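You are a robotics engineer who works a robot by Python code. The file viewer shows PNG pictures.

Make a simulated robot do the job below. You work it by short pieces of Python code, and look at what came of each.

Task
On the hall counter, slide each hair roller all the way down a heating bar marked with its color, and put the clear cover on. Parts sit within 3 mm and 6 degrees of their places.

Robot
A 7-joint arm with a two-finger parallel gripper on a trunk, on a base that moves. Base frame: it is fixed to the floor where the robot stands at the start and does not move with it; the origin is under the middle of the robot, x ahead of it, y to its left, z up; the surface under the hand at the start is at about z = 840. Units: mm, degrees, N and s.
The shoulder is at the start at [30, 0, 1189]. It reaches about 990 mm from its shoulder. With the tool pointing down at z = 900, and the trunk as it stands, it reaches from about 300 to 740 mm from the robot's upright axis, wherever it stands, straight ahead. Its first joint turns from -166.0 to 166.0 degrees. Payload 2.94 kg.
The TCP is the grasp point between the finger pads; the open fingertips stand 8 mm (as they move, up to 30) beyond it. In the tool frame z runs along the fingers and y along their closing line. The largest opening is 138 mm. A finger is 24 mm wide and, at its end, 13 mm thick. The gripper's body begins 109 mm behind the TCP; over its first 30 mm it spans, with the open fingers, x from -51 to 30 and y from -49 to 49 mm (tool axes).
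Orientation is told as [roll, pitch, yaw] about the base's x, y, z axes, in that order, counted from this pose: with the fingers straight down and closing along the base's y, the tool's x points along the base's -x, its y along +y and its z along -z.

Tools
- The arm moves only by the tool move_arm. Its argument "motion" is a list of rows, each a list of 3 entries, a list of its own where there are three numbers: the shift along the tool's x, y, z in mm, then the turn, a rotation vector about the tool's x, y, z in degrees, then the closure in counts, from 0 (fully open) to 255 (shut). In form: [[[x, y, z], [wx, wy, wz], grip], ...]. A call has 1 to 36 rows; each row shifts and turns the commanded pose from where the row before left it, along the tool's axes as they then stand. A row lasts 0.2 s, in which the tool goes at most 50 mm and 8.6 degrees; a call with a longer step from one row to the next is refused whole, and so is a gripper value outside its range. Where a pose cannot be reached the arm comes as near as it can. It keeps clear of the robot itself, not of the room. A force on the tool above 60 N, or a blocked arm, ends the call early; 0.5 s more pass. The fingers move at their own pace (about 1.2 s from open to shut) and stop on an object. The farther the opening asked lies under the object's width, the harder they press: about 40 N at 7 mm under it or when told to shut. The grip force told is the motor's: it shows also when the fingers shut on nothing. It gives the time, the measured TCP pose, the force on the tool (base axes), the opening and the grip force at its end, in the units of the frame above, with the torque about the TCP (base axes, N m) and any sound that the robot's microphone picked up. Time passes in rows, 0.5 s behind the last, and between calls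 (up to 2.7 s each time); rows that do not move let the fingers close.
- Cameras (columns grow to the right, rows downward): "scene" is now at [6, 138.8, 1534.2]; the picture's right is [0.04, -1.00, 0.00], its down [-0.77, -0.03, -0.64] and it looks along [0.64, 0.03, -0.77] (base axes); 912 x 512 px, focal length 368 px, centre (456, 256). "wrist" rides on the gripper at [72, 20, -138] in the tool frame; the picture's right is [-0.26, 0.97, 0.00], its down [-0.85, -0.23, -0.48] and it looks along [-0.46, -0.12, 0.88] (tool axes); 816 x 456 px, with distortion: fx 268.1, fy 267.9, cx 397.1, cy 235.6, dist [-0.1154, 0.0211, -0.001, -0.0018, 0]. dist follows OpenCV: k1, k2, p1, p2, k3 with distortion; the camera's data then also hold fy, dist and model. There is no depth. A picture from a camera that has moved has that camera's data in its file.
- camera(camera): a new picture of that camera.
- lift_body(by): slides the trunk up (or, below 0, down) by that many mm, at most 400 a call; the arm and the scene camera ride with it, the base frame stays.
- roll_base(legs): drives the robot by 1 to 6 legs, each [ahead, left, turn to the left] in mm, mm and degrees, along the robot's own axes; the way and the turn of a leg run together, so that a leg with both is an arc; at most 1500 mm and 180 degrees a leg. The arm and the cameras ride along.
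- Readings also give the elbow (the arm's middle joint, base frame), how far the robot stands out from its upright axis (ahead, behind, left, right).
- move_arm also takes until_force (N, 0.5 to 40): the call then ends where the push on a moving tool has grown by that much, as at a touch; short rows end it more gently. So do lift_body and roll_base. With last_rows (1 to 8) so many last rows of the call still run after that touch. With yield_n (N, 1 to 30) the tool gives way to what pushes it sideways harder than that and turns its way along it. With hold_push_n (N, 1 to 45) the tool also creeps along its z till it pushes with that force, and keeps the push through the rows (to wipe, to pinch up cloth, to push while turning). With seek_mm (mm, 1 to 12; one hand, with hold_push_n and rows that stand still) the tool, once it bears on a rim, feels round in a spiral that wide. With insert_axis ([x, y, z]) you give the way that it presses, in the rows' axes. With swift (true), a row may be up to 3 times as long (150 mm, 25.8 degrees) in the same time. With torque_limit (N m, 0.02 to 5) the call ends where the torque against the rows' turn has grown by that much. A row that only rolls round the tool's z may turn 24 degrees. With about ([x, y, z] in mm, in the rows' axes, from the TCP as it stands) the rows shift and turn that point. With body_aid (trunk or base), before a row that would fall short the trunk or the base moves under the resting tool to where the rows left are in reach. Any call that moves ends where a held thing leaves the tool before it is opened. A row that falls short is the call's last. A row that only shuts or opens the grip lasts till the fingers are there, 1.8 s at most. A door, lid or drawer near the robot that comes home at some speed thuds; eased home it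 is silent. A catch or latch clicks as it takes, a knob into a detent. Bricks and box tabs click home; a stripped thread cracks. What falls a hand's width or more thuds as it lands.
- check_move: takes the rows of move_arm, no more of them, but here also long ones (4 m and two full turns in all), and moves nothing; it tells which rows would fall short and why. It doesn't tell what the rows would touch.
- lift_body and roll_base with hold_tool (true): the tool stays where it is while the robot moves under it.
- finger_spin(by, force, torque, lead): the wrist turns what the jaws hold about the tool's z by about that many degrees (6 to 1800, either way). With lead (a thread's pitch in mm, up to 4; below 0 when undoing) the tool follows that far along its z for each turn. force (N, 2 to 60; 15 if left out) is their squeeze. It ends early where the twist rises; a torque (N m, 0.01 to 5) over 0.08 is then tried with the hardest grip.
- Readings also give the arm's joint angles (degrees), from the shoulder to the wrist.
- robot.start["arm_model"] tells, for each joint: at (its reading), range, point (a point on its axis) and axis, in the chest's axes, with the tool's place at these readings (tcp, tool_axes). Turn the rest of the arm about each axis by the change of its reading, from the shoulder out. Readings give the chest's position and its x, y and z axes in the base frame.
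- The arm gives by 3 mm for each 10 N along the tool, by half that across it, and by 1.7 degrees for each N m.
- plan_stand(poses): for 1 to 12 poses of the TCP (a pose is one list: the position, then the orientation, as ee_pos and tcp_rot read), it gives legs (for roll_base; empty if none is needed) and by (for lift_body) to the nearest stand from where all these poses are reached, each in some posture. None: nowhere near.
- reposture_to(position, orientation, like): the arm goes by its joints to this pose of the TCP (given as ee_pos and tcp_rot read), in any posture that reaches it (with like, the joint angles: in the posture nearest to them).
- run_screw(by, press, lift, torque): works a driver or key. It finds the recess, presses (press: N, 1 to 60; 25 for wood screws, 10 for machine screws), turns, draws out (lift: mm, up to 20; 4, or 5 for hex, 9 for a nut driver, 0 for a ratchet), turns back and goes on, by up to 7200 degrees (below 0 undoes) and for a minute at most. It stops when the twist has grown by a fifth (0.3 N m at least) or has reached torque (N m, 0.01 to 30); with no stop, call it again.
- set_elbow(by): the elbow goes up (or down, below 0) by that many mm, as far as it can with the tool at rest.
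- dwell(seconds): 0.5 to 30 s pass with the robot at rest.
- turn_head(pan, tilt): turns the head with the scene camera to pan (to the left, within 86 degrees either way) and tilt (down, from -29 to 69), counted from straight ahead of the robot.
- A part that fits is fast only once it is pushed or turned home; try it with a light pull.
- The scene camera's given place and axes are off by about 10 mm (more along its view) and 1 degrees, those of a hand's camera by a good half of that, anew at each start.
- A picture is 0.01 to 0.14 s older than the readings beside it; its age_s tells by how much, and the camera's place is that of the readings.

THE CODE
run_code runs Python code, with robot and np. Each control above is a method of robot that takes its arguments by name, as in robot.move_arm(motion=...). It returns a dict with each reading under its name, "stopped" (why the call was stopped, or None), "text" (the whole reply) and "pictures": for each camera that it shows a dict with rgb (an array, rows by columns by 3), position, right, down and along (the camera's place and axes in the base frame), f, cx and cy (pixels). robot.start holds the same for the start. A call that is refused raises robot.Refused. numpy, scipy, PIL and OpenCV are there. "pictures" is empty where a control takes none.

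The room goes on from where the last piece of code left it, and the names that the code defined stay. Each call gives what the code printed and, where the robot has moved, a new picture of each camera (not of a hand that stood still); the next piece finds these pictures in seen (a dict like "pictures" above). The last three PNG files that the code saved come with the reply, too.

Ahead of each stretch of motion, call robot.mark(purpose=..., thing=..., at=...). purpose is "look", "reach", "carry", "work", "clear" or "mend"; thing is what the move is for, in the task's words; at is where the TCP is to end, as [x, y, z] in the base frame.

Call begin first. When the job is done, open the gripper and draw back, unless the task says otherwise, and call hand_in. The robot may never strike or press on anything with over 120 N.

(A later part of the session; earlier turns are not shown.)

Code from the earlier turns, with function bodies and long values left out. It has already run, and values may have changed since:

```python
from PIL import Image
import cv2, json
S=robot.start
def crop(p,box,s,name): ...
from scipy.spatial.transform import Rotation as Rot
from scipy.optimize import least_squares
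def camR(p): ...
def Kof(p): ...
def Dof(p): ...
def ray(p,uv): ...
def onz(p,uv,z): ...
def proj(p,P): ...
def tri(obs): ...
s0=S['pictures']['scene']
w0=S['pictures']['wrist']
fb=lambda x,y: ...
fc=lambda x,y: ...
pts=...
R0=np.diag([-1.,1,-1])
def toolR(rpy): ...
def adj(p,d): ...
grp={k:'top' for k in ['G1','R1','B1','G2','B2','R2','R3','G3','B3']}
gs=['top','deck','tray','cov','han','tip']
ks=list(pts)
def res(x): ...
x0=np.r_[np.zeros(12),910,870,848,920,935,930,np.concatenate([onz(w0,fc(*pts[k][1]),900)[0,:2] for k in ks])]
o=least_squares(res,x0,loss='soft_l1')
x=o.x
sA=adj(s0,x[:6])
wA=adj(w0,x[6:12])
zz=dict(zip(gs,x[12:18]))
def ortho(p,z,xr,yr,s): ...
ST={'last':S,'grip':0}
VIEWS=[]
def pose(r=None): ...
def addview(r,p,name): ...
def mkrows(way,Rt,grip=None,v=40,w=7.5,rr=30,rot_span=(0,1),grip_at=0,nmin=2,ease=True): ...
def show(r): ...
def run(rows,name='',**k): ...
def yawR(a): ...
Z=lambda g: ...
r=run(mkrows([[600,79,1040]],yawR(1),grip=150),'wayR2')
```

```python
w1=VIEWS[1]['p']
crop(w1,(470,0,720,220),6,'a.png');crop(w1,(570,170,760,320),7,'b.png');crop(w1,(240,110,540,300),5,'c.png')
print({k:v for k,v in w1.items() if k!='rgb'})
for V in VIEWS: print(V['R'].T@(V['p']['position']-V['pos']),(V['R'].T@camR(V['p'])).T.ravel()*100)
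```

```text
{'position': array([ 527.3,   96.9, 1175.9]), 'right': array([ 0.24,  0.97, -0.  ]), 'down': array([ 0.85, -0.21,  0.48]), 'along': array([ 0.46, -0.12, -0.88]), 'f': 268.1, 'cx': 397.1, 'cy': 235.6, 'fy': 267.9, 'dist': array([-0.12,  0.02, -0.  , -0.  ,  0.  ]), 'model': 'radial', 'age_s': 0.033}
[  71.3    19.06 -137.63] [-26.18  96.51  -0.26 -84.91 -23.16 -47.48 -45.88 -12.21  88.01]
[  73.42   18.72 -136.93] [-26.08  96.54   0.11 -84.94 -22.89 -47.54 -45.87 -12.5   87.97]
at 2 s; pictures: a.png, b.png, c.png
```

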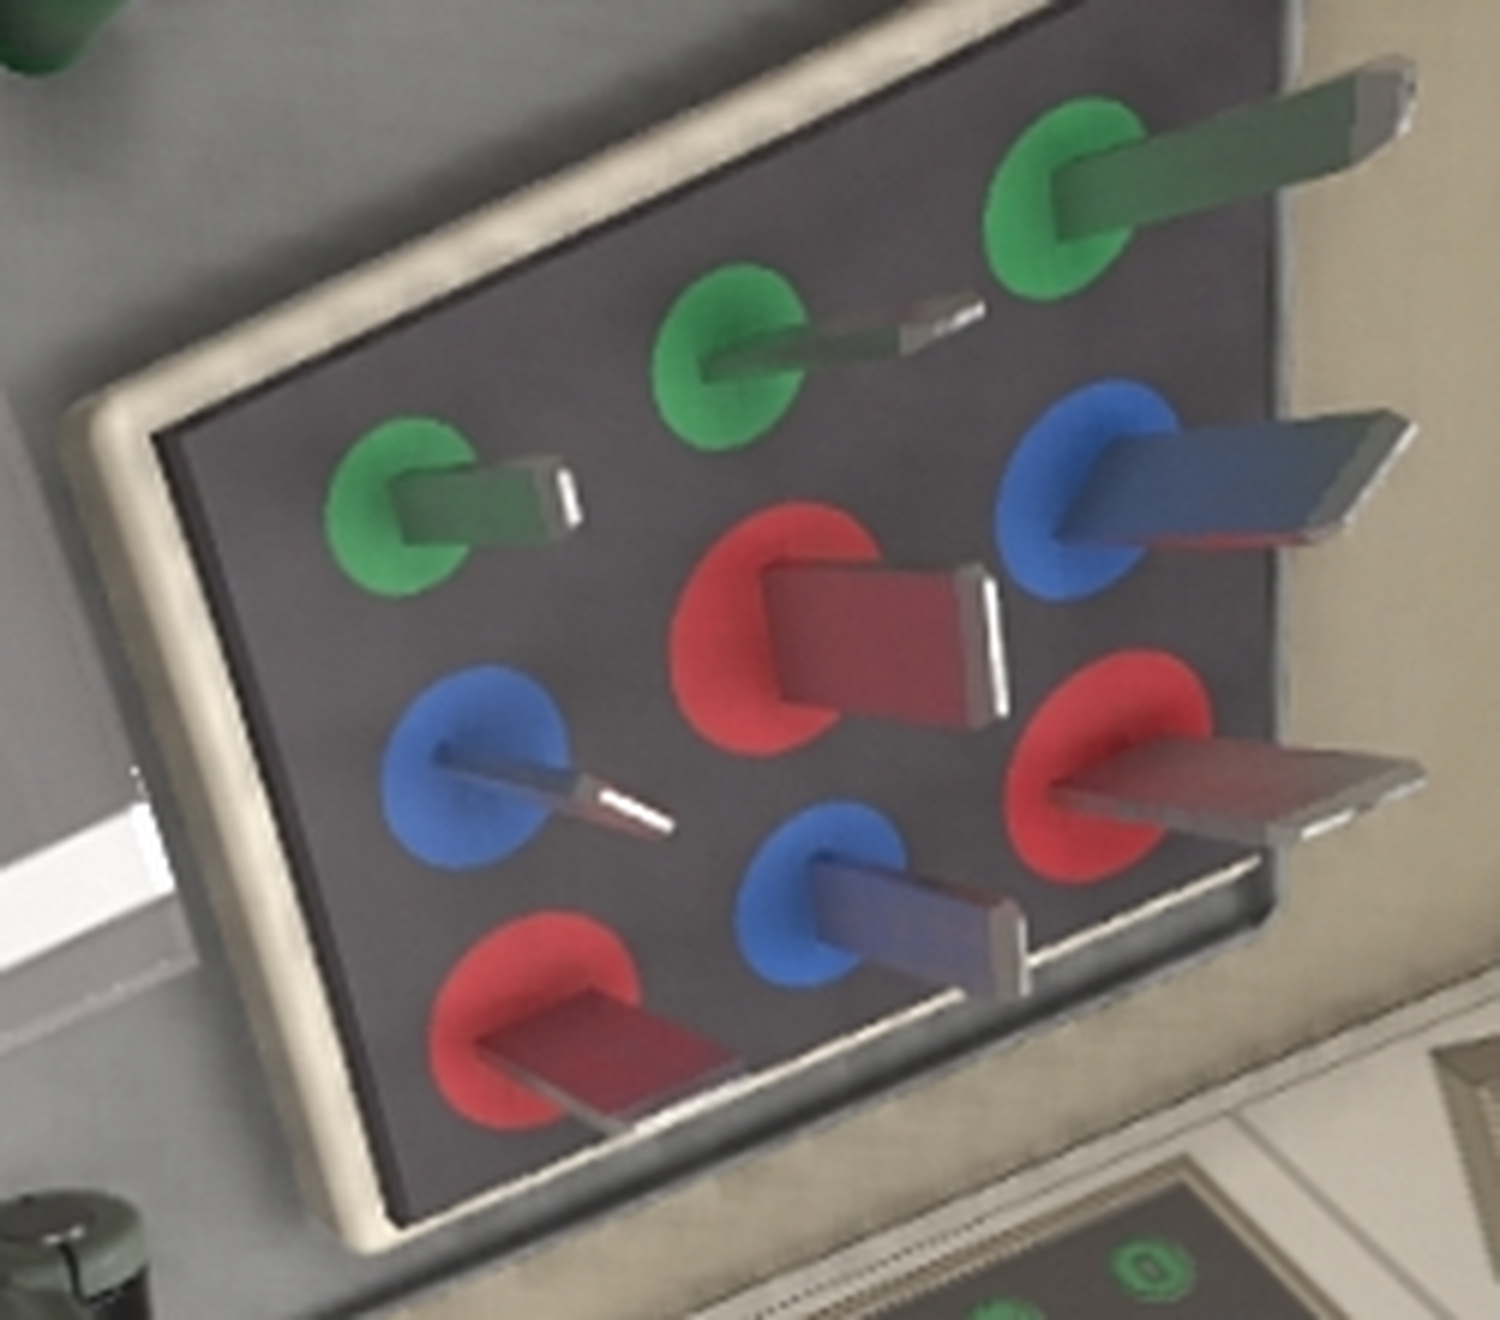

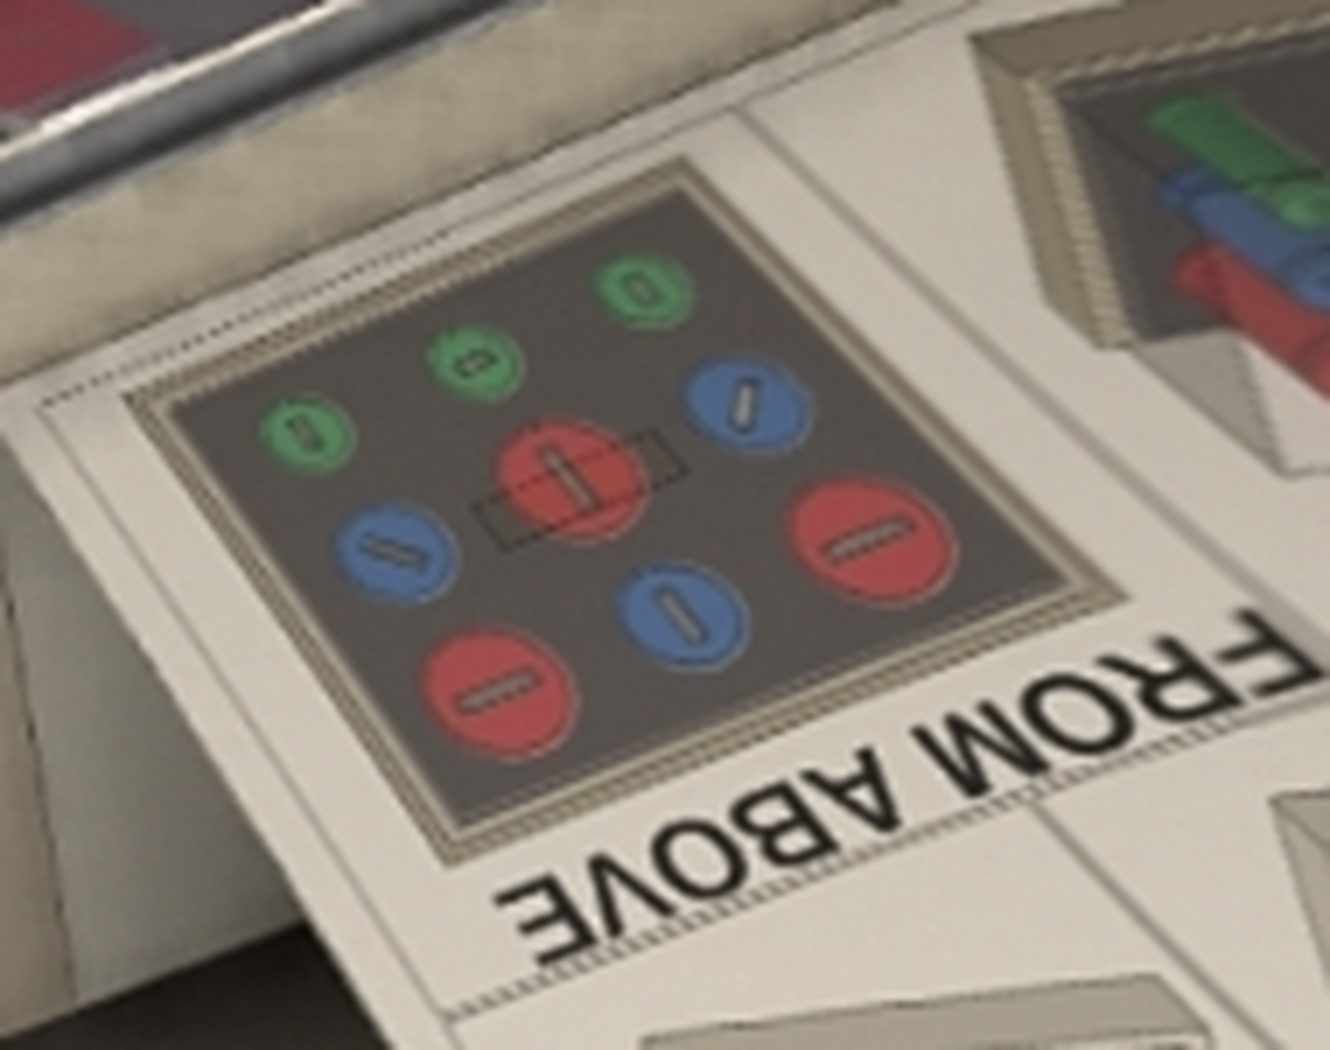

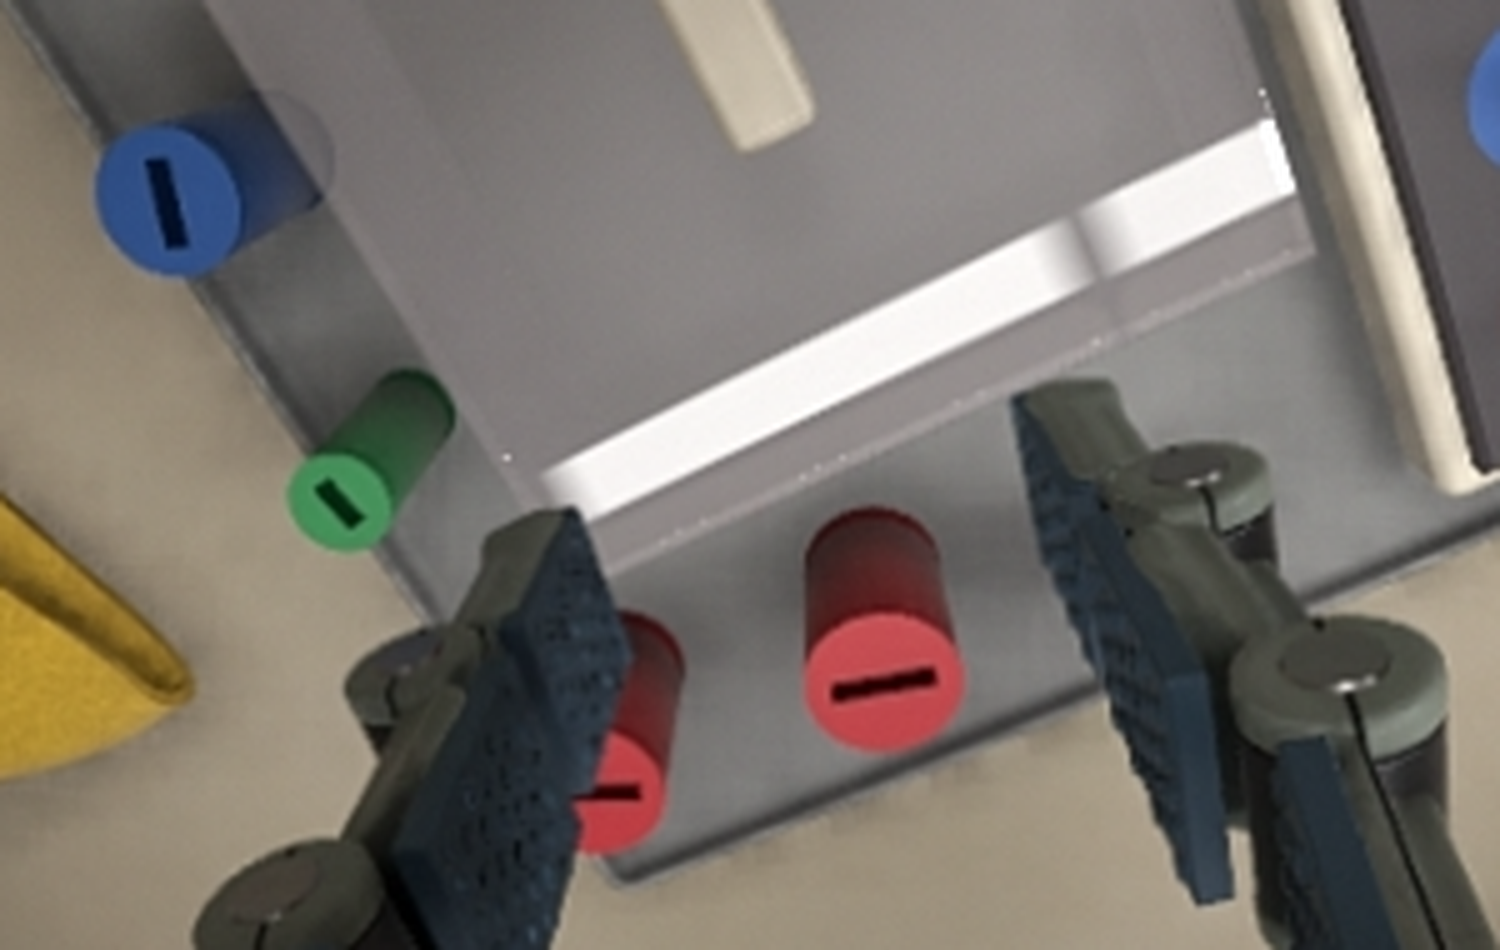

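```python
from scipy.ndimage import map_coordinates, gaussian_filter1d
MT=np.array([72.1,19.8,-138.2]); MR=R0.T@camR(w0)
PAR={'mount':np.array([-1.6,1.5,-.9,.23,-.83,-.24]),'scene':x[:6].copy(),'ztop':np.array([905.]),'zbot':np.array([843.]),'zd':np.array([882.]),
 'base':np.array([583.5,298.8,12.3,48.5,59.]),'bias':np.zeros(3)}
for c,a,b,d in [('R',19,24,21),('B',15.5,18,17.5),('G',12,12,14)]: PAR['dim'+c]=np.array([a,b,5.,d],float)
for k,v in dict(R1=(434.4,321.1,4),R2=(690.3,73.2,91),R3=(704.3,-3.9,81),B1=(420.5,234.7,103),B2=(694,140.6,35),B3=(545.6,-43,-9),G1=(429.3,370.6,62),G2=(457.2,192.9,14),G3=(616.9,-33.7,22)).items():PAR[k]=np.array(v,float)
BARS={'gl':(-1,1,0),'gm':(-1,0,90),'gr':(-1,-1,0),'bl':(0,1,-45),'rm':(0,0,0),'br':(0,-1,45),'rl':(1,1,90),'bm':(1,0,0),'rr':(1,-1,90)}
ROLL=['R1','R2','R3','B1','B2','B3','G1','G2','G3']
def d2(a):a=np.radians(a);return np.array([np.cos(a),np.sin(a),0*a]).T
def barpos(b,P=None,bk='base'):
    P=P or PAR;B=P[bk];i,j,a=BARS[b];return np.array([B[0],B[1],P['zd'][0]])+d2(B[2])*i*P['base'][3]+d2(B[2]+90)*j*P['base'][4],B[2]+a
def vcam(V,P=None):
    P=P or PAR
    if V.get('scene'):return adj(V['p'],P['scene'])
    return adj(adj(V['p'],P['mount']),P.get('v%d'%V['i'],np.zeros(6)))
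def samp(img,uv):
    sh=uv.shape[:-1];q=uv.reshape(-1,2)
    return np.stack([map_coordinates(img[...,c],[q[:,1],q[:,0]],order=1,mode='nearest') for c in range(3)],-1).reshape(*sh,3)
def ishue(c,col):
    r,g,b=c[...,0],c[...,1],c[...,2]
    if col=='R':return (r>1.6*g)&(r>1.5*b)&(r>55)
    if col=='G':return (g>1.35*r)&(g>1.25*b)&(g>40)
    return (b>1.55*r)&(b>1.3*g)&(b>70)
def findedge(img,cam,P3,N3,T3,col,rng,mode):
    uv=proj(cam,P3);t=proj(cam,P3+.1*T3)-uv;t/=np.linalg.norm(t,axis=1,keepdims=True);n=np.c_[t[:,1],-t[:,0]]
    n*=np.sign(((proj(cam,P3+.1*N3)-uv)*n).sum(1))[:,None]
    s=np.arange(-rng-2.5,rng+2.51,.25);pr=samp(img,uv[:,None]+n[:,None]*s[None,:,None])
    Y=pr@[.3,.59,.11];f=np.concatenate([Y[...,None]*1.5,(pr-Y[...,None])*.8],-1)
    g=np.linalg.norm(gaussian_filter1d(f,2,axis=1,order=1),axis=2);g[:,:10]=0;g[:,-10:]=0
    k=g.argmax(1);out=np.zeros_like(uv);ok=np.zeros(len(uv),bool);H,W=img.shape[:2]
    for i in range(len(uv)):
        j=k[i]
        if j<=10 or j>=len(s)-11 or not(4<uv[i,0]<W-5 and 4<uv[i,1]<H-5):continue
        a=f[i,j-7:j-4].mean(0);b=f[i,j+5:j+8].mean(0);ca=pr[i,j-8];cb=pr[i,j+8]
        if np.linalg.norm(a-b)<25 or not ishue(ca,col):continue
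        if mode in('disc','bot') and ishue(cb,col):continue
        if mode in('top','slot','disc') and ca.max()<105:continue
        if mode=='slot' and b[0]>.7*a[0]:continue
        q=(f[i,j-6:j+7]-a)@(b-a)/((b-a)@(b-a));e=s[j+6]-np.trapezoid(np.clip(q,0,1),dx=.25)
        out[i]=uv[i]+n[i]*e;ok[i]=True
    return out,n,ok
def hidden(o,P3,V,skip=None):
    h=np.zeros(len(P3),bool);zd=PAR['zd'][0];Hh=PAR['ztop'][0]-PAR['zbot'][0];bk=V.get('bk','base')
    cyl=[(PAR[k][:2],PAR['dim'+k[0]][0],PAR['zbot'][0],PAR['ztop'][0]) for k in V['loose'] if k!=skip]
    cyl+=[(barpos(b,None,bk)[0][:2],PAR['dim'+b[0].upper()][0],zd,zd+Hh) for b in V['full']]
    if V.get('held'):cyl.append((V['pos'][:2],PAR['dim'+V['held'][0]][0]+4,V['pos'][2]-80,V['pos'][2]))
    def at(z):t=(z-P3[:,2])/(o[2]-P3[:,2]);return P3+(o-P3)*t[:,None],t>=0
    for c,r_,z0,z1 in cyl:
        for z in np.linspace(z0,z1,12):Q,m=at(z);h|=m&(np.linalg.norm(Q[:,:2]-c,axis=1)<r_+2)
    for b in BARS:
        c,a=barpos(b,None,bk);L=PAR['dim'+b[0].upper()][1]/2
        for z in np.linspace(zd,zd+56,24):Q,m=at(z);h|=m&(abs((Q-c)@d2(a))<L+1.5)&(abs((Q-c)@d2(a+90))<4)
    return h
TH=np.arange(0,360,7.5)
def rollerpts(kind,dim,a,Hh):
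    if kind in('top','bot'):return d2(TH)*dim[0]-[0,0,Hh*(kind=='bot')],d2(TH),d2(TH+90)
    u,v=d2(a),d2(a+90);L,W=dim[1]/2,dim[2]/2;P=[];N=[];T=[]
    for sg in(1,-1):
        for t in np.linspace(-1,1,12):P.append(u*t*(L-1.5)+sg*v*W);N.append(-sg*v);T.append(u)
        for t in(-.25,.25):P.append(sg*u*L+v*W*t);N.append(-sg*u);T.append(v)
    return np.array(P),np.array(N),np.array(T)
def geom(k,kind,P,V):
    if kind=='disc':return barpos(k,P,V.get('bk','base'))[0]+d2(TH)*P['dim'+k[0].upper()][3],d2(TH),d2(TH+90)
    p,n,t=rollerpts(kind,P['dim'+k[0]],P[k][2],P['ztop'][0]-P['zbot'][0]);return p+[P[k][0],P[k][1],P['ztop'][0]],n,t
def extract(V,rng):
    cam=vcam(V);img=V['p']['rgb'].astype(float);V['obs']=[];o=cam['position']
    for k,kind in [(k,kd) for k in V['loose'] for kd in('top','slot','bot')]+[(b,'disc') for b in BARS if b not in V['full']]:
        if kind=='slot' and (V.get('scene') or rng>3):continue
        P3,N3,T3=geom(k,kind,PAR,V)
        c=(P3-o)@camR(cam)
        if (c[:,2]<=0).any() or (np.hypot(c[:,0],c[:,1])/c[:,2]).max()>1.9:continue
        uv,n,ok=findedge(img,cam,P3,N3,T3,k[0].upper(),min(rng,1.75) if kind=='slot' else rng,kind)
        ok&=~hidden(o,P3,V,k)
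        if kind=='bot':ok&=((o-P3)*N3).sum(1)>25
        if ok.sum()>=5:V['obs'].append((k,kind,np.where(ok)[0],uv[ok],n[ok]))
def vres(V,P):
    if not V['obs']:return np.zeros(0)
    cam=vcam(V,P);X=np.concatenate([geom(k,kind,P,V)[0][idx] for k,kind,idx,uv,n in V['obs']])
    bi=np.concatenate([np.full(len(o[2]),P['bias'][{'top':0,'bot':0,'slot':1,'disc':2}[o[1]]]) for o in V['obs']])
    return ((proj(cam,X)-np.concatenate([o[3] for o in V['obs']]))*np.concatenate([o[4] for o in V['obs']])).sum(1)+bi
SIG=np.array([.4,.4,.4,.08,.08,.08])
def solve(views,keys,it=6,sig=.45):
    keys=list(keys);off=np.r_[0,np.cumsum([len(PAR[k]) for k in keys])];n=off[-1]
    for _ in range(it):
        A=np.eye(n)*1e-3;g=np.zeros(n)
        for V in views:
            r0=vres(V,PAR)
            if not len(r0):continue
            used={o[0] for o in V['obs']};J=np.zeros((len(r0),n))
            for k,o_ in zip(keys,off):
                if (k[0]=='v' and k!='v%d'%V['i']) or (k in ROLL and k not in used):continue
                for j in range(len(PAR[k])):
                    P=dict(PAR);P[k]=PAR[k].copy();P[k][j]+=1e-3;J[:,o_+j]=(vres(V,P)-r0)/1e-3
            c=max(.3,2*np.median(abs(r0)));w=1/(1+(r0/c)**2)/sig**2;A+=J.T@(J*w[:,None]);g+=J.T@(w*r0)
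        for k,o_ in zip(keys,off):
            s={'mount':np.array([4,4,6,.5,.5,.5]),'scene':np.array([7,7,10,.8,.8,.8]),'bias':np.full(3,.15)}.get(k,SIG if k[0]=='v' else None)
            if s is not None:i=np.arange(o_,o_+len(s));A[i,i]+=1/s**2;g[i]+=PAR[k]/s**2
        d=-np.linalg.solve(A,g)
        for k,o_ in zip(keys,off):PAR[k]=PAR[k]+d[o_:o_+len(PAR[k])]
    sd=np.sqrt(np.diag(np.linalg.inv(A)));return {k:sd[o_:o_+len(PAR[k])] for k,o_ in zip(keys,off)}
def overlay(V,box,s,name,extra=[]):
    im=np.array(Image.fromarray(V['p']['rgb']).crop(box).resize(((box[2]-box[0])*s,(box[3]-box[1])*s),Image.BICUBIC));cam=vcam(V)
    f=lambda q:tuple(int(v) for v in np.clip(np.round((q-box[:2]+.5)*s-.5),-1e4,1e4))
    for k,kind,idx,uv,n in V.get('obs',[]):
        for q in proj(cam,geom(k,kind,PAR,V)[0]):cv2.circle(im,f(q),1,(255,255,255),-1)
        for q in uv:cv2.circle(im,f(q),1,(255,255,0),-1)
    for E in extra:
        for q in proj(cam,E):cv2.circle(im,f(q),1,(0,255,255),-1)
    Image.fromarray(im).save(name)
WORLD=dict(loose=list(ROLL),full=[],held=None,bk='base')
def tag(V,i):V.update(i=i,loose=list(WORLD['loose']),full=list(WORLD['full']),held=WORLD['held'],bk=WORLD['bk']);PAR['v%d'%i]=np.zeros(6)
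for i,V in enumerate(VIEWS):tag(V,i)
def addview(r,p,name):
    VIEWS.append(dict(name=name,p=p,pos=np.array(r['ee_pos'],float),R=toolR(r['tcp_rot']),w=r['grip_width'],r=r));tag(VIEWS[-1],len(VIEWS)-1);return len(VIEWS)-1
SV=dict(p=s0,scene=True,i=-1,loose=list(ROLL),full=[],held=None)
fa=lambda x,y:np.array([470+x/6-.5,y/6-.5]);f5=lambda x,y:np.array([240+x/5-.5,110+y/5-.5])
for k,q in dict(g_l=fa(1068,197),g_r=fa(403,506),b_r=fa(475,767),r_r=fa(535,1020),B3=f5(168,202),G3=f5(340,503),R2=f5(884,684),tip_gr=fa(569,497),tip_br=fa(636,811)).items():
    print(k,*tri([(vcam(VIEWS[0]),fc(*pts[k][1])),(vcam(VIEWS[1]),q)]))
```

```text
g_l [520.37 339.97 890.98] [array([-0.4, -0.1]), array([0.7, 0. ])]
g_r [545.6  227.57 890.61] [array([-0.3, -0.1]), array([0.5, 0. ])]
b_r [589.51 236.92 892.6 ] [array([-0.2, -0. ]), array([0.3, 0. ])]
r_r [636.82 246.97 894.33] [array([-0.3, -0.1]), array([0.5, 0.1])]
B3 [542.02 -40.15 911.58] [array([ 0.1, -0. ]), array([-0.1,  0. ])]
G3 [611.25 -30.65 912.63] [array([ 0.1, -0. ]), array([-0.1,  0.1])]
R2 [684.73  73.83 910.47] [array([ 0.1, -0. ]), array([-0.2,  0. ])]
tip_gr [545.65 227.94 939.86] [array([-0., -0.]), array([0.1, 0. ])]
tip_br [590.49 238.11 940.42] [array([-0.4, -0.2]), array([0.8, 0.2])]
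at 2 s; pictures: none, as the robot has not moved
```

```python
PAR['ztop'][0]=911.5;PAR['zd'][0]=891.5;PAR['zbot'][0]=850
c0=vcam(VIEWS[0])
for k in ROLL:PAR[k][:2]=onz(c0,fc(*pts[k][1]),911.5)[0,:2]
PAR['base'][:]=[578.5,293.5,12.5,47,58]
DIMS=['dimR','dimB','dimG']
for rng in(5,4,2,2):
    for V in VIEWS:extract(V,rng)
    sd=solve(VIEWS,['mount','ztop','zbot','zd','base','v0','v1']+ROLL+DIMS+(['bias'] if rng<3 else []))
for k in sd:print(k,PAR[k],sd[k])
for V in VIEWS:r_=vres(V,PAR);print(len(r_),np.median(abs(r_)),r_.std())
overlay(VIEWS[0],(310,80,640,340),4,'a.png');overlay(VIEWS[1],(240,0,720,300),3,'b.png');overlay(SV,(340,190,590,345),6,'c.png')
```

```text
mount [-0.3   0.15  0.22  0.38 -0.66 -0.16] [3.69 3.74 5.48 0.09 0.12 0.22]
ztop [909.61] [5.34]
zbot [847.76] [5.39]
zd [887.84] [5.36]
base [579.46 298.19  12.51  47.83  57.93] [4.11 3.75 0.24 0.17 0.2 ]
v0 [-0.06 -0.25  0.21 -0.02 -0.02 -0.09] [0.39 0.36 0.37 0.06 0.07 0.06]
v1 [ 0.05  0.25 -0.21  0.03  0.    0.09] [0.39 0.36 0.37 0.06 0.07 0.06]
R1 [431.77 319.81   6.1 ] [4.09 3.76 1.08]
R2 [683.73  76.6   87.62] [4.17 3.83 1.  ]
R3 [696.38   0.87  77.91] [4.22 3.89 1.65]
B1 [418.17 234.99 104.03] [4.06 3.73 1.54]
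B2 [686.45 142.65  36.78] [4.17 3.82 2.32]
B3 [541.39 -37.65 -10.37] [4.16 3.83 1.1 ]
G1 [426.46 368.32  62.76] [4.12 3.8  2.36]
G2 [454.1  194.07  17.66] [4.06 3.72 2.55]
G3 [610.87 -28.64  21.43] [4.18 3.85 2.22]
dimR [18.46 24.15  4.41 20.5 ] [0.14 0.41 0.32 0.14]
dimB [14.94 17.37  4.36 17.02] [0.12 0.4  0.28 0.15]
dimG [11.42 11.29  4.2  13.51] [0.12 0.41 0.27 0.12]
bias [-0.   -0.14  0.  ] [0.07 0.09 0.1 ]
829 0.07013788523090239 0.2958767699103869
628 0.08110918905540303 0.5484621530371968
at 2 s; pictures: a.png, b.png, c.png
```

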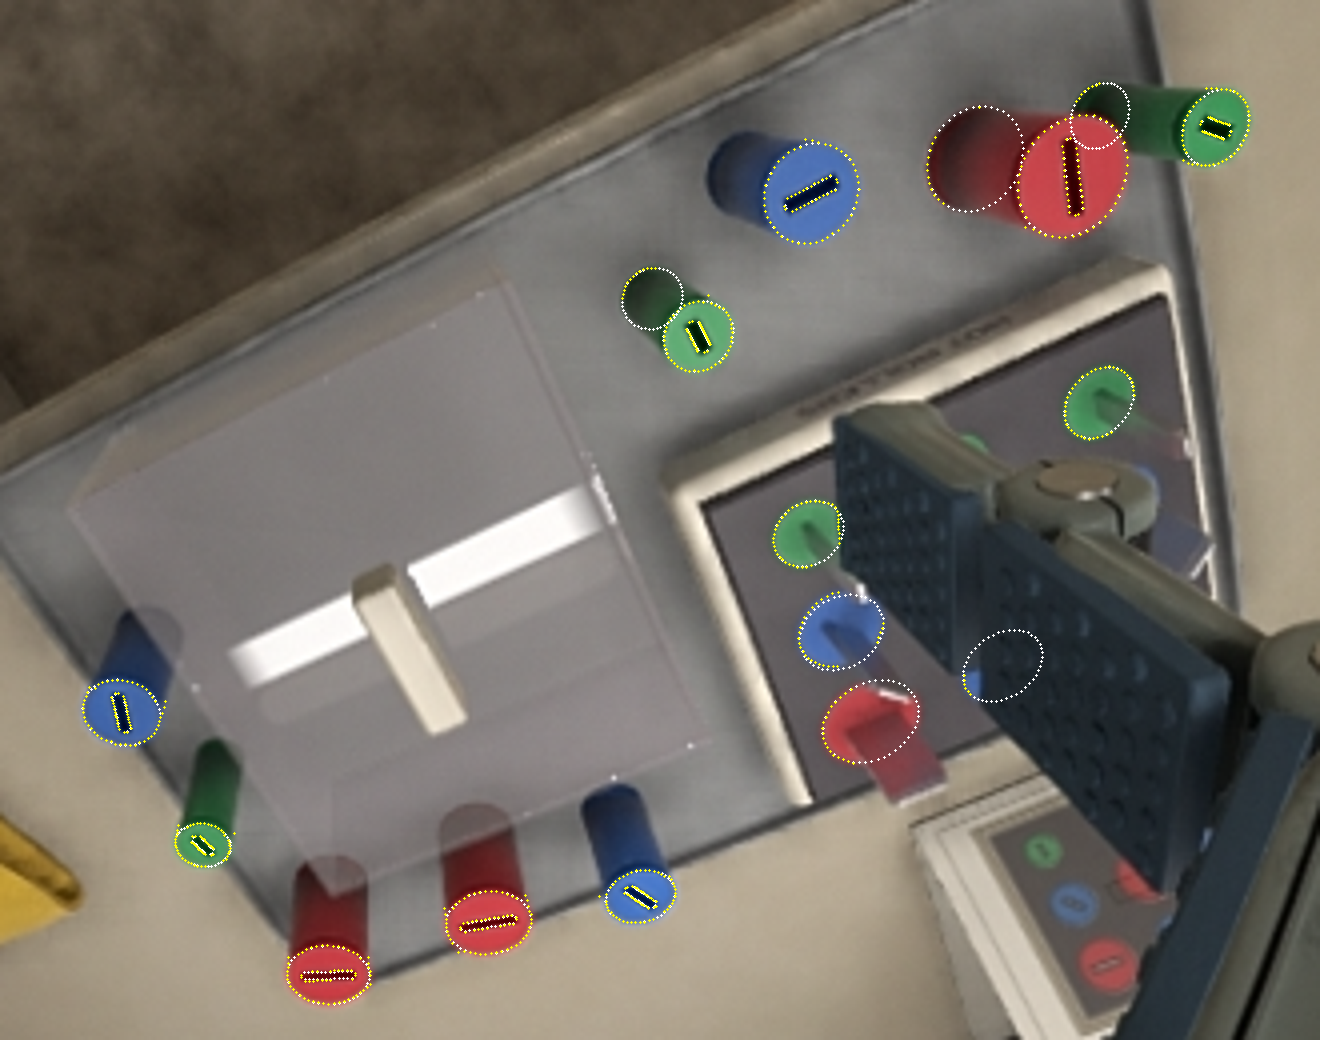

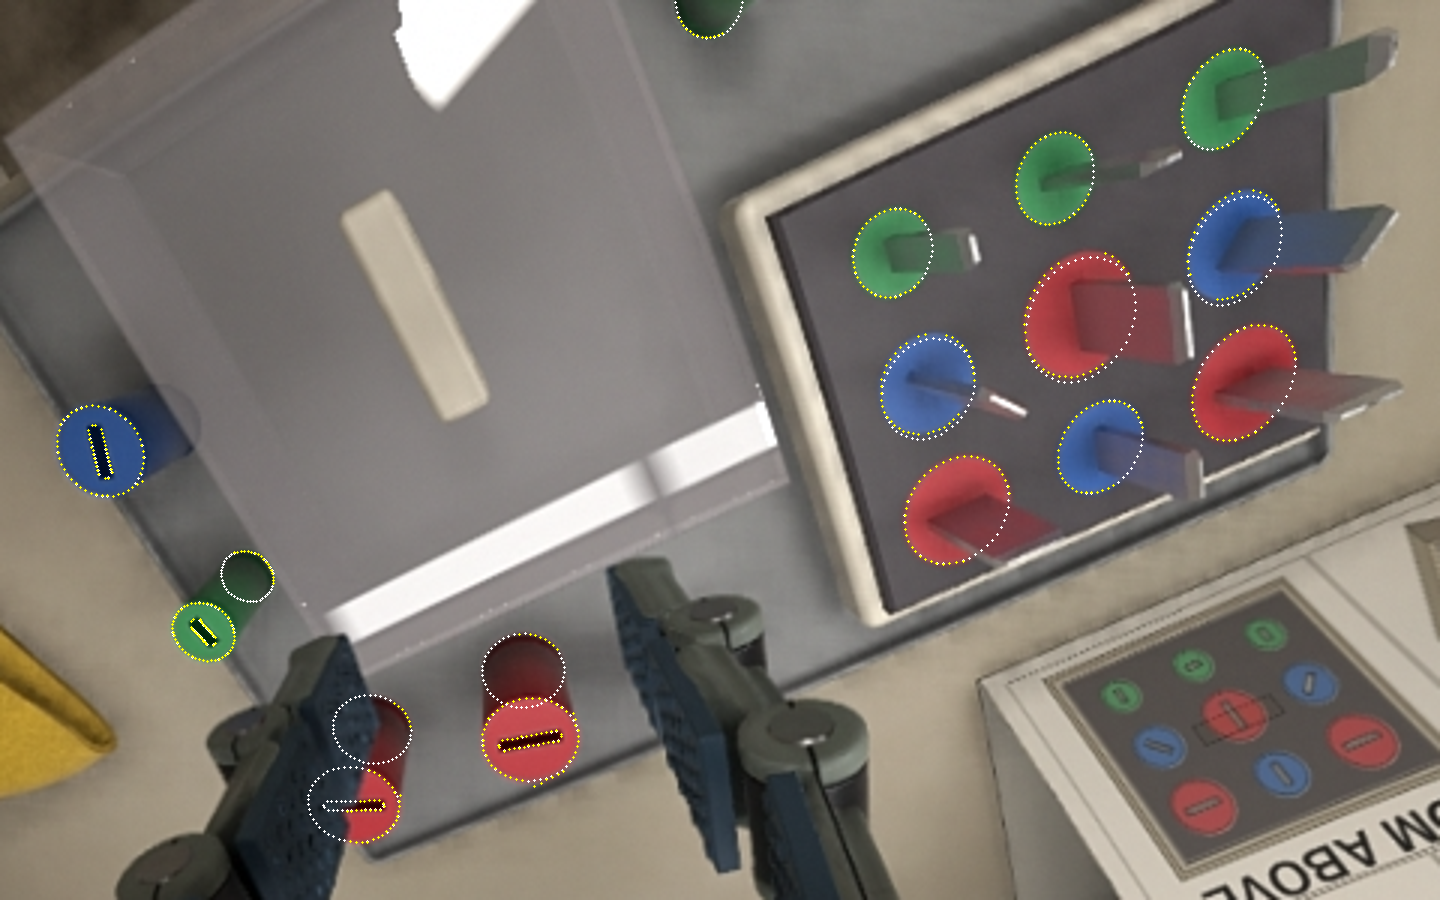

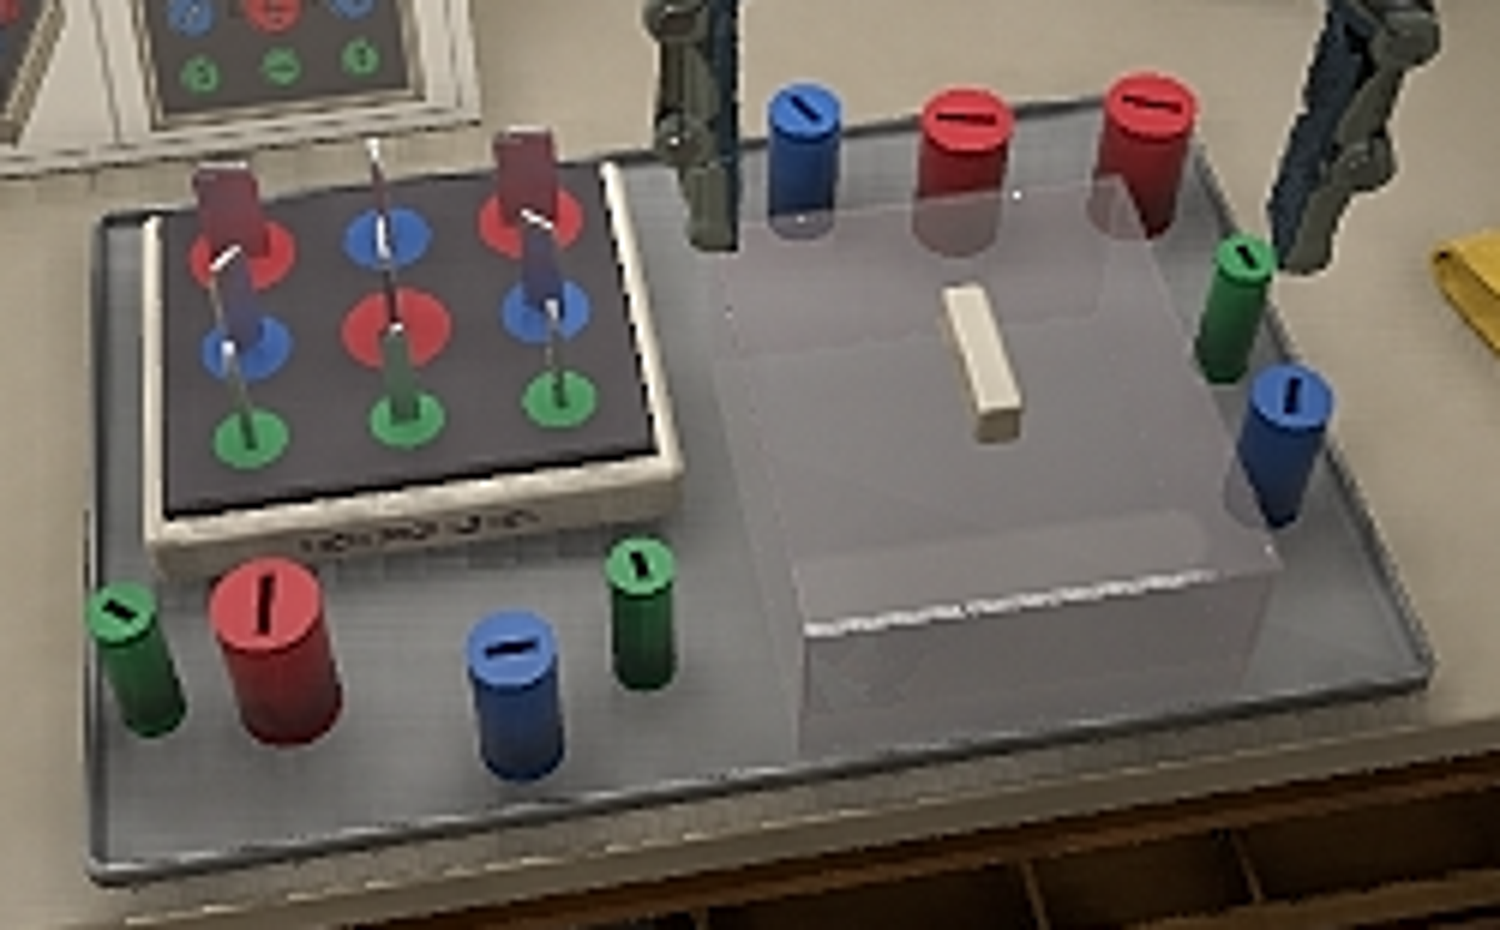

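```python
PAR['mid']=np.array([-1.7])
def barpos(b,P=None,bk='base'):
    P=P or PAR;B=P[bk];i,j,a=BARS[b];return np.array([B[0],B[1],P['zd'][0]])+d2(B[2])*(i*P['base'][3]+(i==0)*P['mid'][0])+d2(B[2]+90)*j*P['base'][4],B[2]+a
def allkeys():return ['mount','ztop','zbot','zd','mid','bias']+sorted({V['bk'] for V in VIEWS}|{'base'})+ROLL+DIMS+['v%d'%V['i'] for V in VIEWS]
for rng in(2,2):
    for V in VIEWS:extract(V,rng)
    sd=solve(VIEWS,allkeys())
for k in sd:print(k,PAR[k],sd[k])
for V in VIEWS:r_=vres(V,PAR);print(len(r_),np.median(abs(r_)),r_.std())
def cropg(p,box,s,name,g=.6):
    a=(255*(p['rgb']/255.)**g).astype(np.uint8);crop({'rgb':a},box,s,name)
cropg(w1,(300,170,540,330),6,'a.png');cropg(w0,(200,225,320,375),8,'b.png');cropg(w0,(505,170,645,315),8,'c.png')
```

```text
mount [-0.32  0.15  0.23  0.36 -0.64 -0.16] [3.69 3.74 5.48 0.08 0.12 0.22]
ztop [909.38] [5.34]
zbot [847.51] [5.39]
zd [887.77] [5.36]
mid [-2.] [0.08]
bias [-0.   -0.14  0.05] [0.07 0.09 0.09]
base [579.68 298.34  12.54  47.88  57.94] [4.11 3.75 0.24 0.17 0.2 ]
R1 [431.87 319.94   6.11] [4.09 3.76 1.09]
R2 [684.07  76.6   87.69] [4.17 3.83 1.  ]
R3 [696.74   0.8   77.83] [4.22 3.89 1.66]
B1 [418.26 235.06 104.08] [4.06 3.73 1.55]
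B2 [686.76 142.69  36.78] [4.16 3.81 2.32]
B3 [541.58 -37.75 -10.36] [4.16 3.82 1.1 ]
G1 [426.55 368.48  62.78] [4.11 3.8  2.35]
G2 [454.22 194.11  17.72] [4.06 3.72 2.55]
G3 [611.13 -28.74  21.42] [4.18 3.85 2.21]
dimR [18.48 24.16  4.42 20.49] [0.14 0.41 0.32 0.13]
dimB [14.95 17.38  4.35 16.95] [0.12 0.4  0.28 0.13]
dimG [11.42 11.3   4.2  13.48] [0.12 0.41 0.27 0.11]
v0 [-0.06 -0.26  0.22 -0.01 -0.03 -0.09] [0.39 0.36 0.37 0.06 0.07 0.06]
v1 [ 0.05  0.27 -0.22  0.02  0.01  0.09] [0.39 0.36 0.37 0.06 0.07 0.06]
832 0.06591601130860646 0.2697853435591155
637 0.06053362392686461 0.15035085667013512
at 2 s; pictures: a.png, b.png, c.png
```

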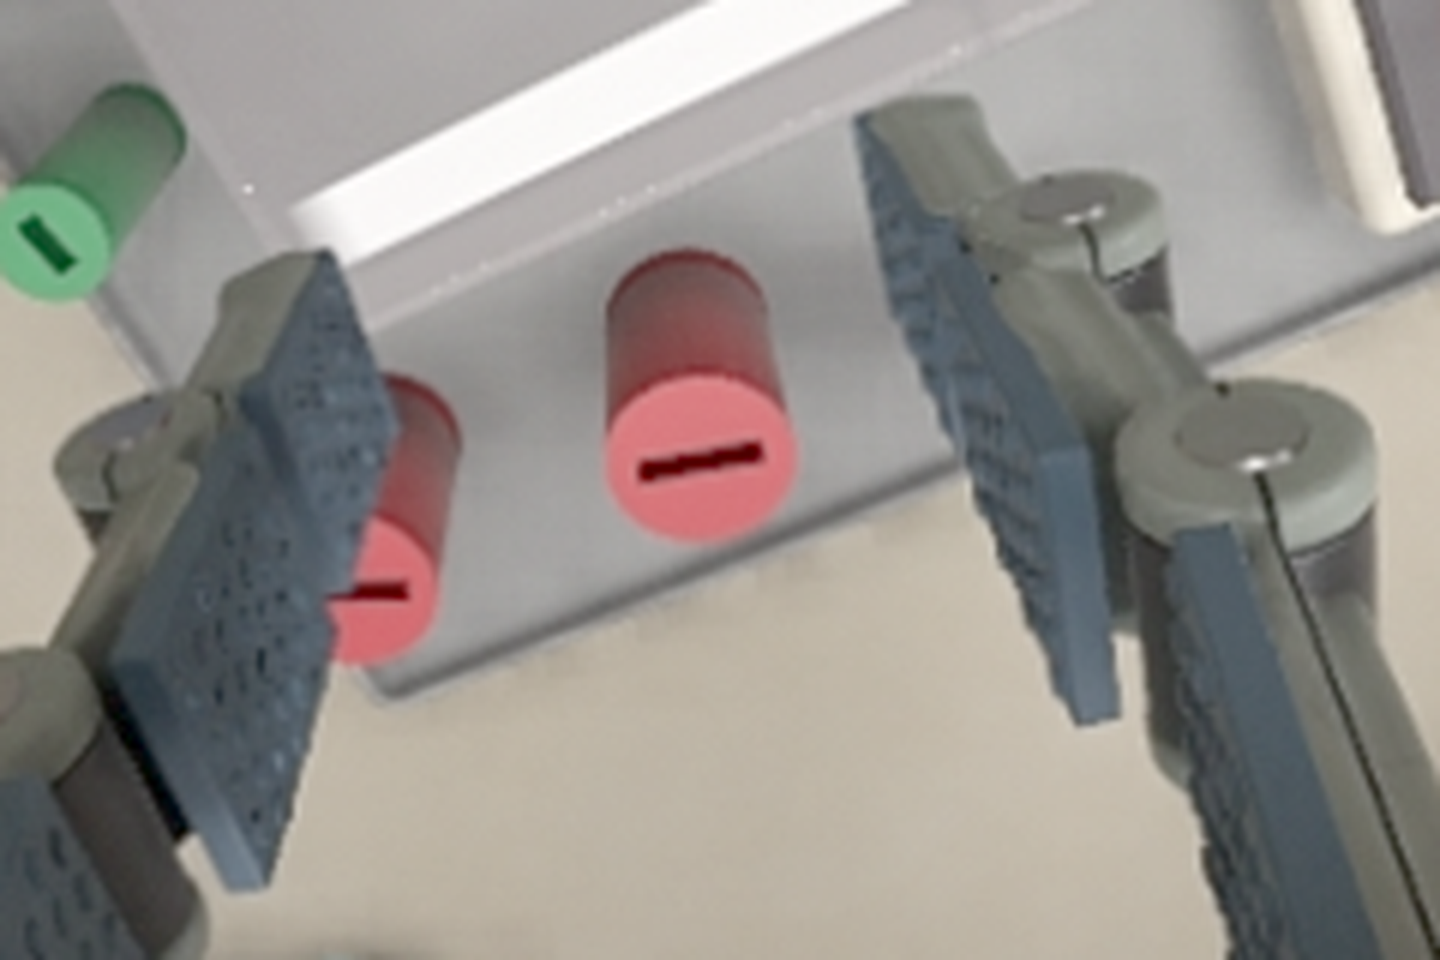

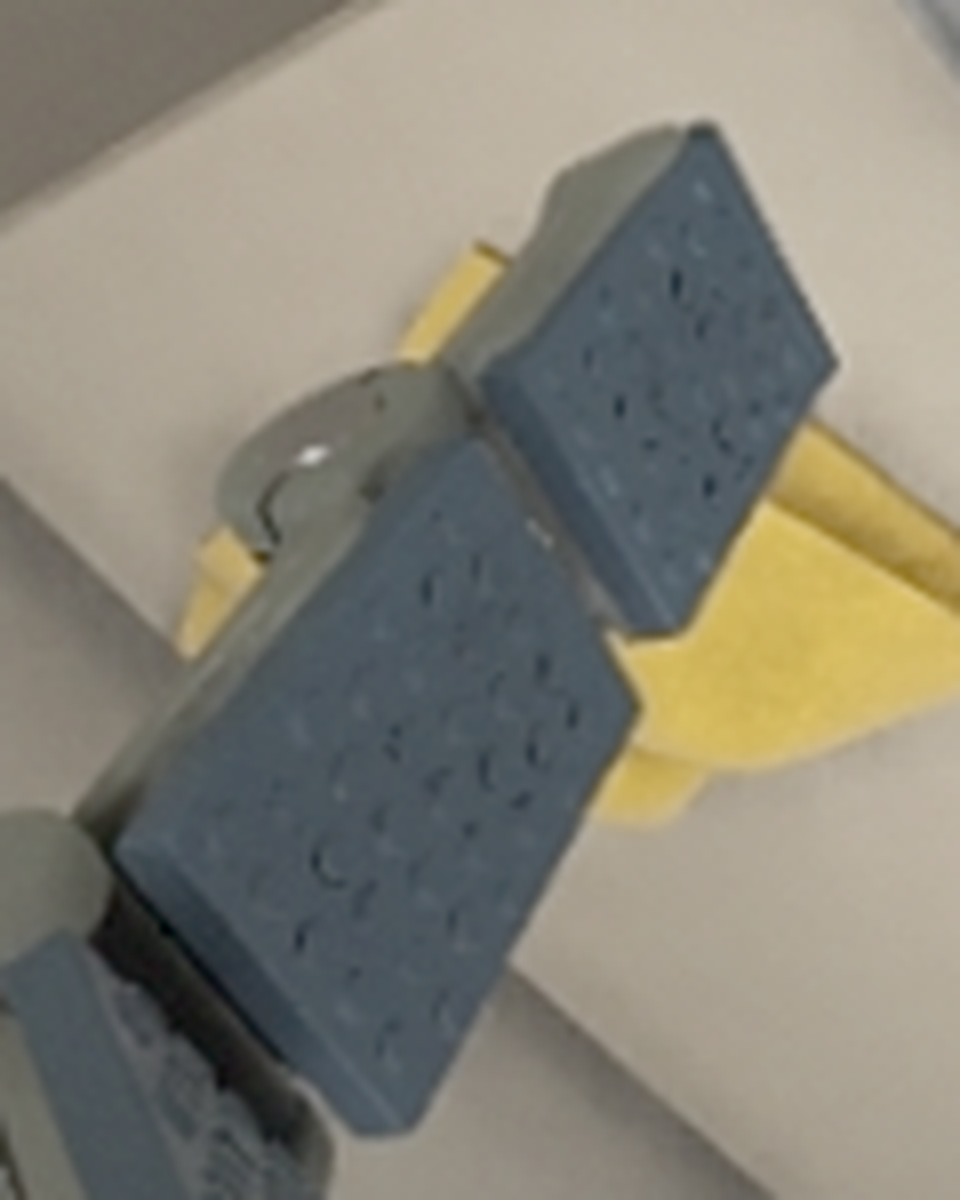

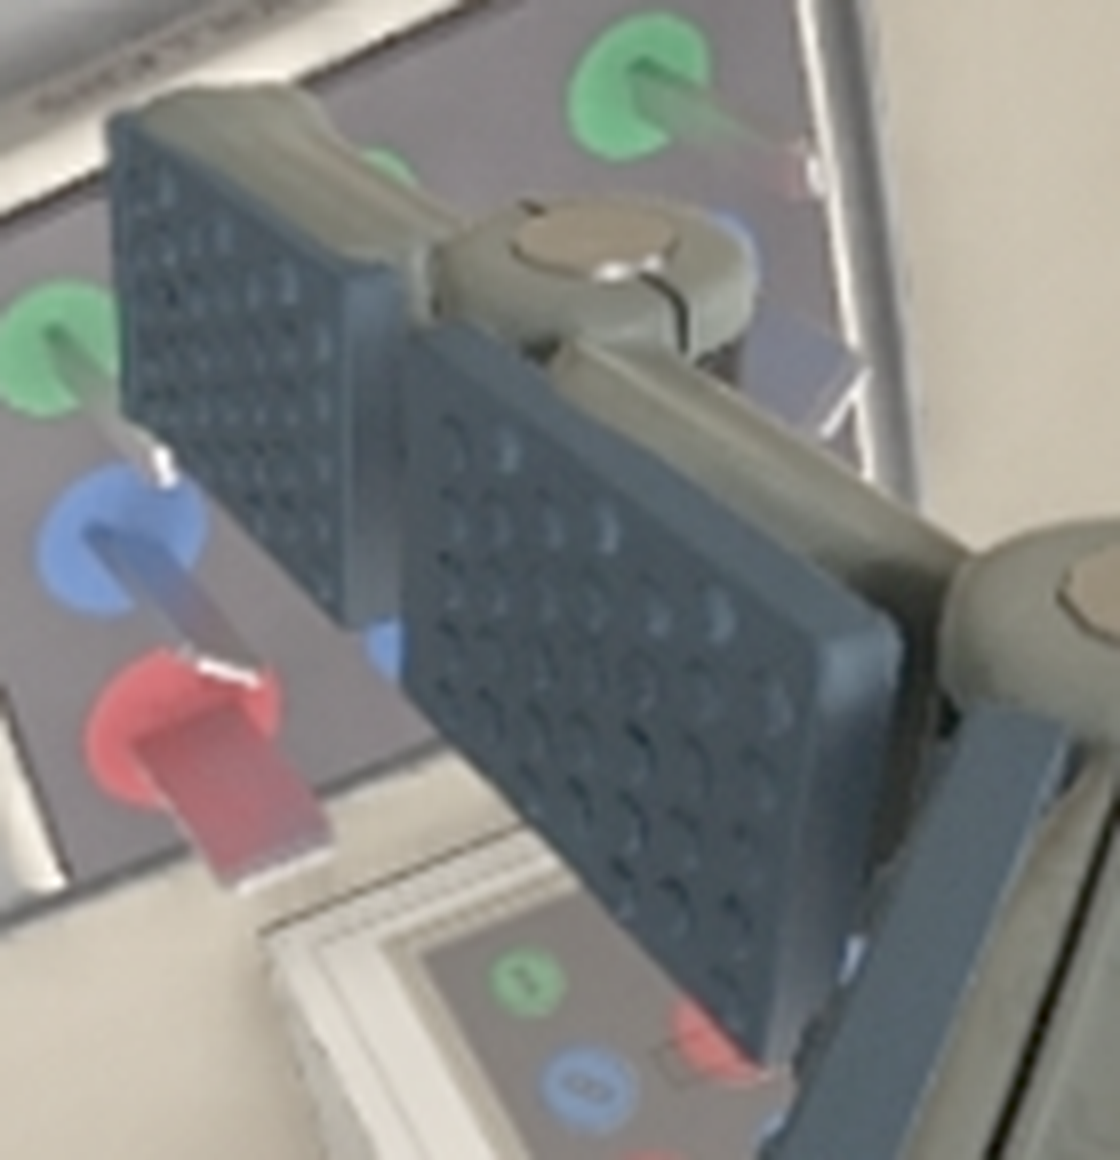

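```python
def toolcam(m=None):
    q=dict(w0);q['position']=MT.copy();q['right'],q['down'],q['along']=MR.T;return adj(q,PAR['mount'] if m is None else m)
F=lambda x0,y0,s:(lambda x,y:np.array([x0+x/s-.5,y0+y/s-.5]))
A_=F(300,170,6);B_=F(200,225,8);C_=F(505,170,8)
fo=[(1,-1,138,0,B_(715,121)),(-1,-1,138,0,B_(840,365)),(-1,-1,138,1,B_(682,634)),(1,-1,138,1,B_(525,358)),
(1,1,138,0,C_(106,118)),(-1,1,138,0,C_(122,415)),(1,1,138,1,C_(347,277)),(-1,1,138,1,C_(345,630)),
(1,-1,57.3,0,A_(331,249)),(-1,-1,57.3,0,A_(401,428)),(1,1,57.3,0,A_(852,118)),(-1,1,57.3,0,A_(887,305))]
def fr(x):
    c=toolcam(np.r_[x[:3],PAR['mount'][3:]]);r=[]
    for sx,sy,w,b,uv in fo:r.append(proj(c,[sx*x[3],sy*(w/2+x[7]),(x[4] if w>100 else x[5])-b*x[6]])[0]-uv)
    return np.r_[np.concatenate(r)/.4,(x[4]-8)/.5,x[:3]/5,x[7]/1]
o=least_squares(fr,[0,0,0,12,8,25,25,0]);print(o.x,o.fun*.4,np.sqrt(np.diag(np.linalg.inv(o.jac.T@o.jac))));print('tool',MR@o.x[:3])
```

```text
[-1.63  0.6   7.6  11.53  7.94 28.36 32.48 -0.24] [-0.72  0.24 -0.56 -0.12  1.08  0.66  0.09  1.59  0.52 -1.46  1.04 -1.51 -1.35  0.58 -0.84 -0.1   0.42 -0.4  -0.03 -0.17 -0.06 -0.51  0.82  0.82 -0.05 -0.13
  0.05  0.61 -0.1 ] [0.07 0.26 0.76 0.09 0.5  0.66 0.28 0.24]
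tool [-3.58 -2.65  6.4 ]
at 2 s; pictures: none, as the robot has not moved
```

```python
import inspect
M0=np.r_[o.x[:3],0,0,0]
def solve(views,keys,it=5,sig=.3):
    keys=list(keys);off=np.r_[0,np.cumsum([len(PAR[k]) for k in keys])];n=off[-1]
    for _ in range(it):
        A=np.eye(n)*1e-3;g=np.zeros(n)
        for V in views:
            r0=vres(V,PAR)
            if not len(r0):continue
            used={o[0] for o in V['obs']};J=np.zeros((len(r0),n))
            for k,o_ in zip(keys,off):
                if (k[0]=='v' and k!='v%d'%V['i']) or (k in ROLL and k not in used):continue
                for j in range(len(PAR[k])):
                    P=dict(PAR);P[k]=PAR[k].copy();P[k][j]+=1e-3;J[:,o_+j]=(vres(V,P)-r0)/1e-3
            c=max(.2,2.5*np.median(abs(r0)));w=1/(1+(r0/c)**2)/sig**2;A+=J.T@(J*w[:,None]);g+=J.T@(w*r0)
        for k,o_ in zip(keys,off):
            s={'mount':np.array([.7,.7,1,.5,.5,.5]),'scene':np.array([7,7,10,.8,.8,.8]),'bias':np.full(3,.15)}.get(k,SIG if k[0]=='v' else None)
            if s is not None:i=np.arange(o_,o_+len(s));A[i,i]+=1/s**2;g[i]+=(PAR[k]-(M0 if k=='mount' else 0))/s**2
        d=-np.linalg.solve(A,g)
        for k,o_ in zip(keys,off):PAR[k]=PAR[k]+d[o_:o_+len(PAR[k])]
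    sd=np.sqrt(np.diag(np.linalg.inv(A)));return {k:sd[o_:o_+len(PAR[k])] for k,o_ in zip(keys,off)}
sd=solve(VIEWS,allkeys())
print({k:PAR[k] for k in ['mount','ztop','zbot','zd','base','R2']})
def tcp_cam(V):
    R=camR(V['p'])@MR.T;return V['p']['position']-R@MT,R
def tcp_ba(V):
    c=vcam(V);t=toolcam();R=camR(c)@camR(t).T;return c['position']-R@t['position'],R
rpy=lambda R:Rot.from_matrix(R@R0.T).as_euler('xyz',degrees=True)
def pose(r=None):return tcp_ba(VIEWS[-1])
def cmp(V):
    print(V['i'],V['name'],'read',V['pos'],rpy(V['R']),'cam',tcp_cam(V)[0],rpy(tcp_cam(V)[1]),'ba',tcp_ba(V)[0],rpy(tcp_ba(V)[1]))
def fitlast(V=None):
    V=V or VIEWS[-1]
    for rng in(4,2,1.75):extract(V,rng);solve([V],['v%d'%V['i']],it=4)
    r_=vres(V,PAR);print('n',len(r_),'med',np.median(abs(r_)).round(3) if len(r_) else None);cmp(V)
tg=[*PAR['R2'][:2],955];print(tg)
robot.mark(purpose='reach',thing='red hair roller',at=[*PAR['R2'][:2].round(),909])
r=run(mkrows([tg],yawR(-2),grip=158),'hovR2');fitlast()
```

```text
{'mount': array([-1.64,  0.61,  7.61,  0.35, -0.64, -0.17]), 'ztop': array([903.23]), 'zbot': array([841.35]), 'zd': array([881.54]), 'base': array([583.15, 296.07,  12.54,  47.88,  57.93]), 'R2': array([687.51,  74.34,  87.71])}
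[np.float64(687.5137763496725), np.float64(74.33875061972336), 955]
t 3.4 pos [687.8, 74.7, 956.0] rot [0.2, 0.3, -2.0] F [0.0, 0.3, 0.4] M [-0.01, 0.0, 0.0] w 51.8 gf 0.1 stop None
   | joints allow a turn about the tool's z of: [180.0, -200.0]
view 2
n 410 med 0.112
2 hovR2 read [687.8  74.7 956. ] [ 0.2  0.3 -2. ] cam [687.3   73.87 955.7 ] [ 0.04  0.23 -2.03] ba [687.49  73.72 955.8 ] [ 0.09  0.2  -1.96]
at 3 s; pictures: scene, wrist
```

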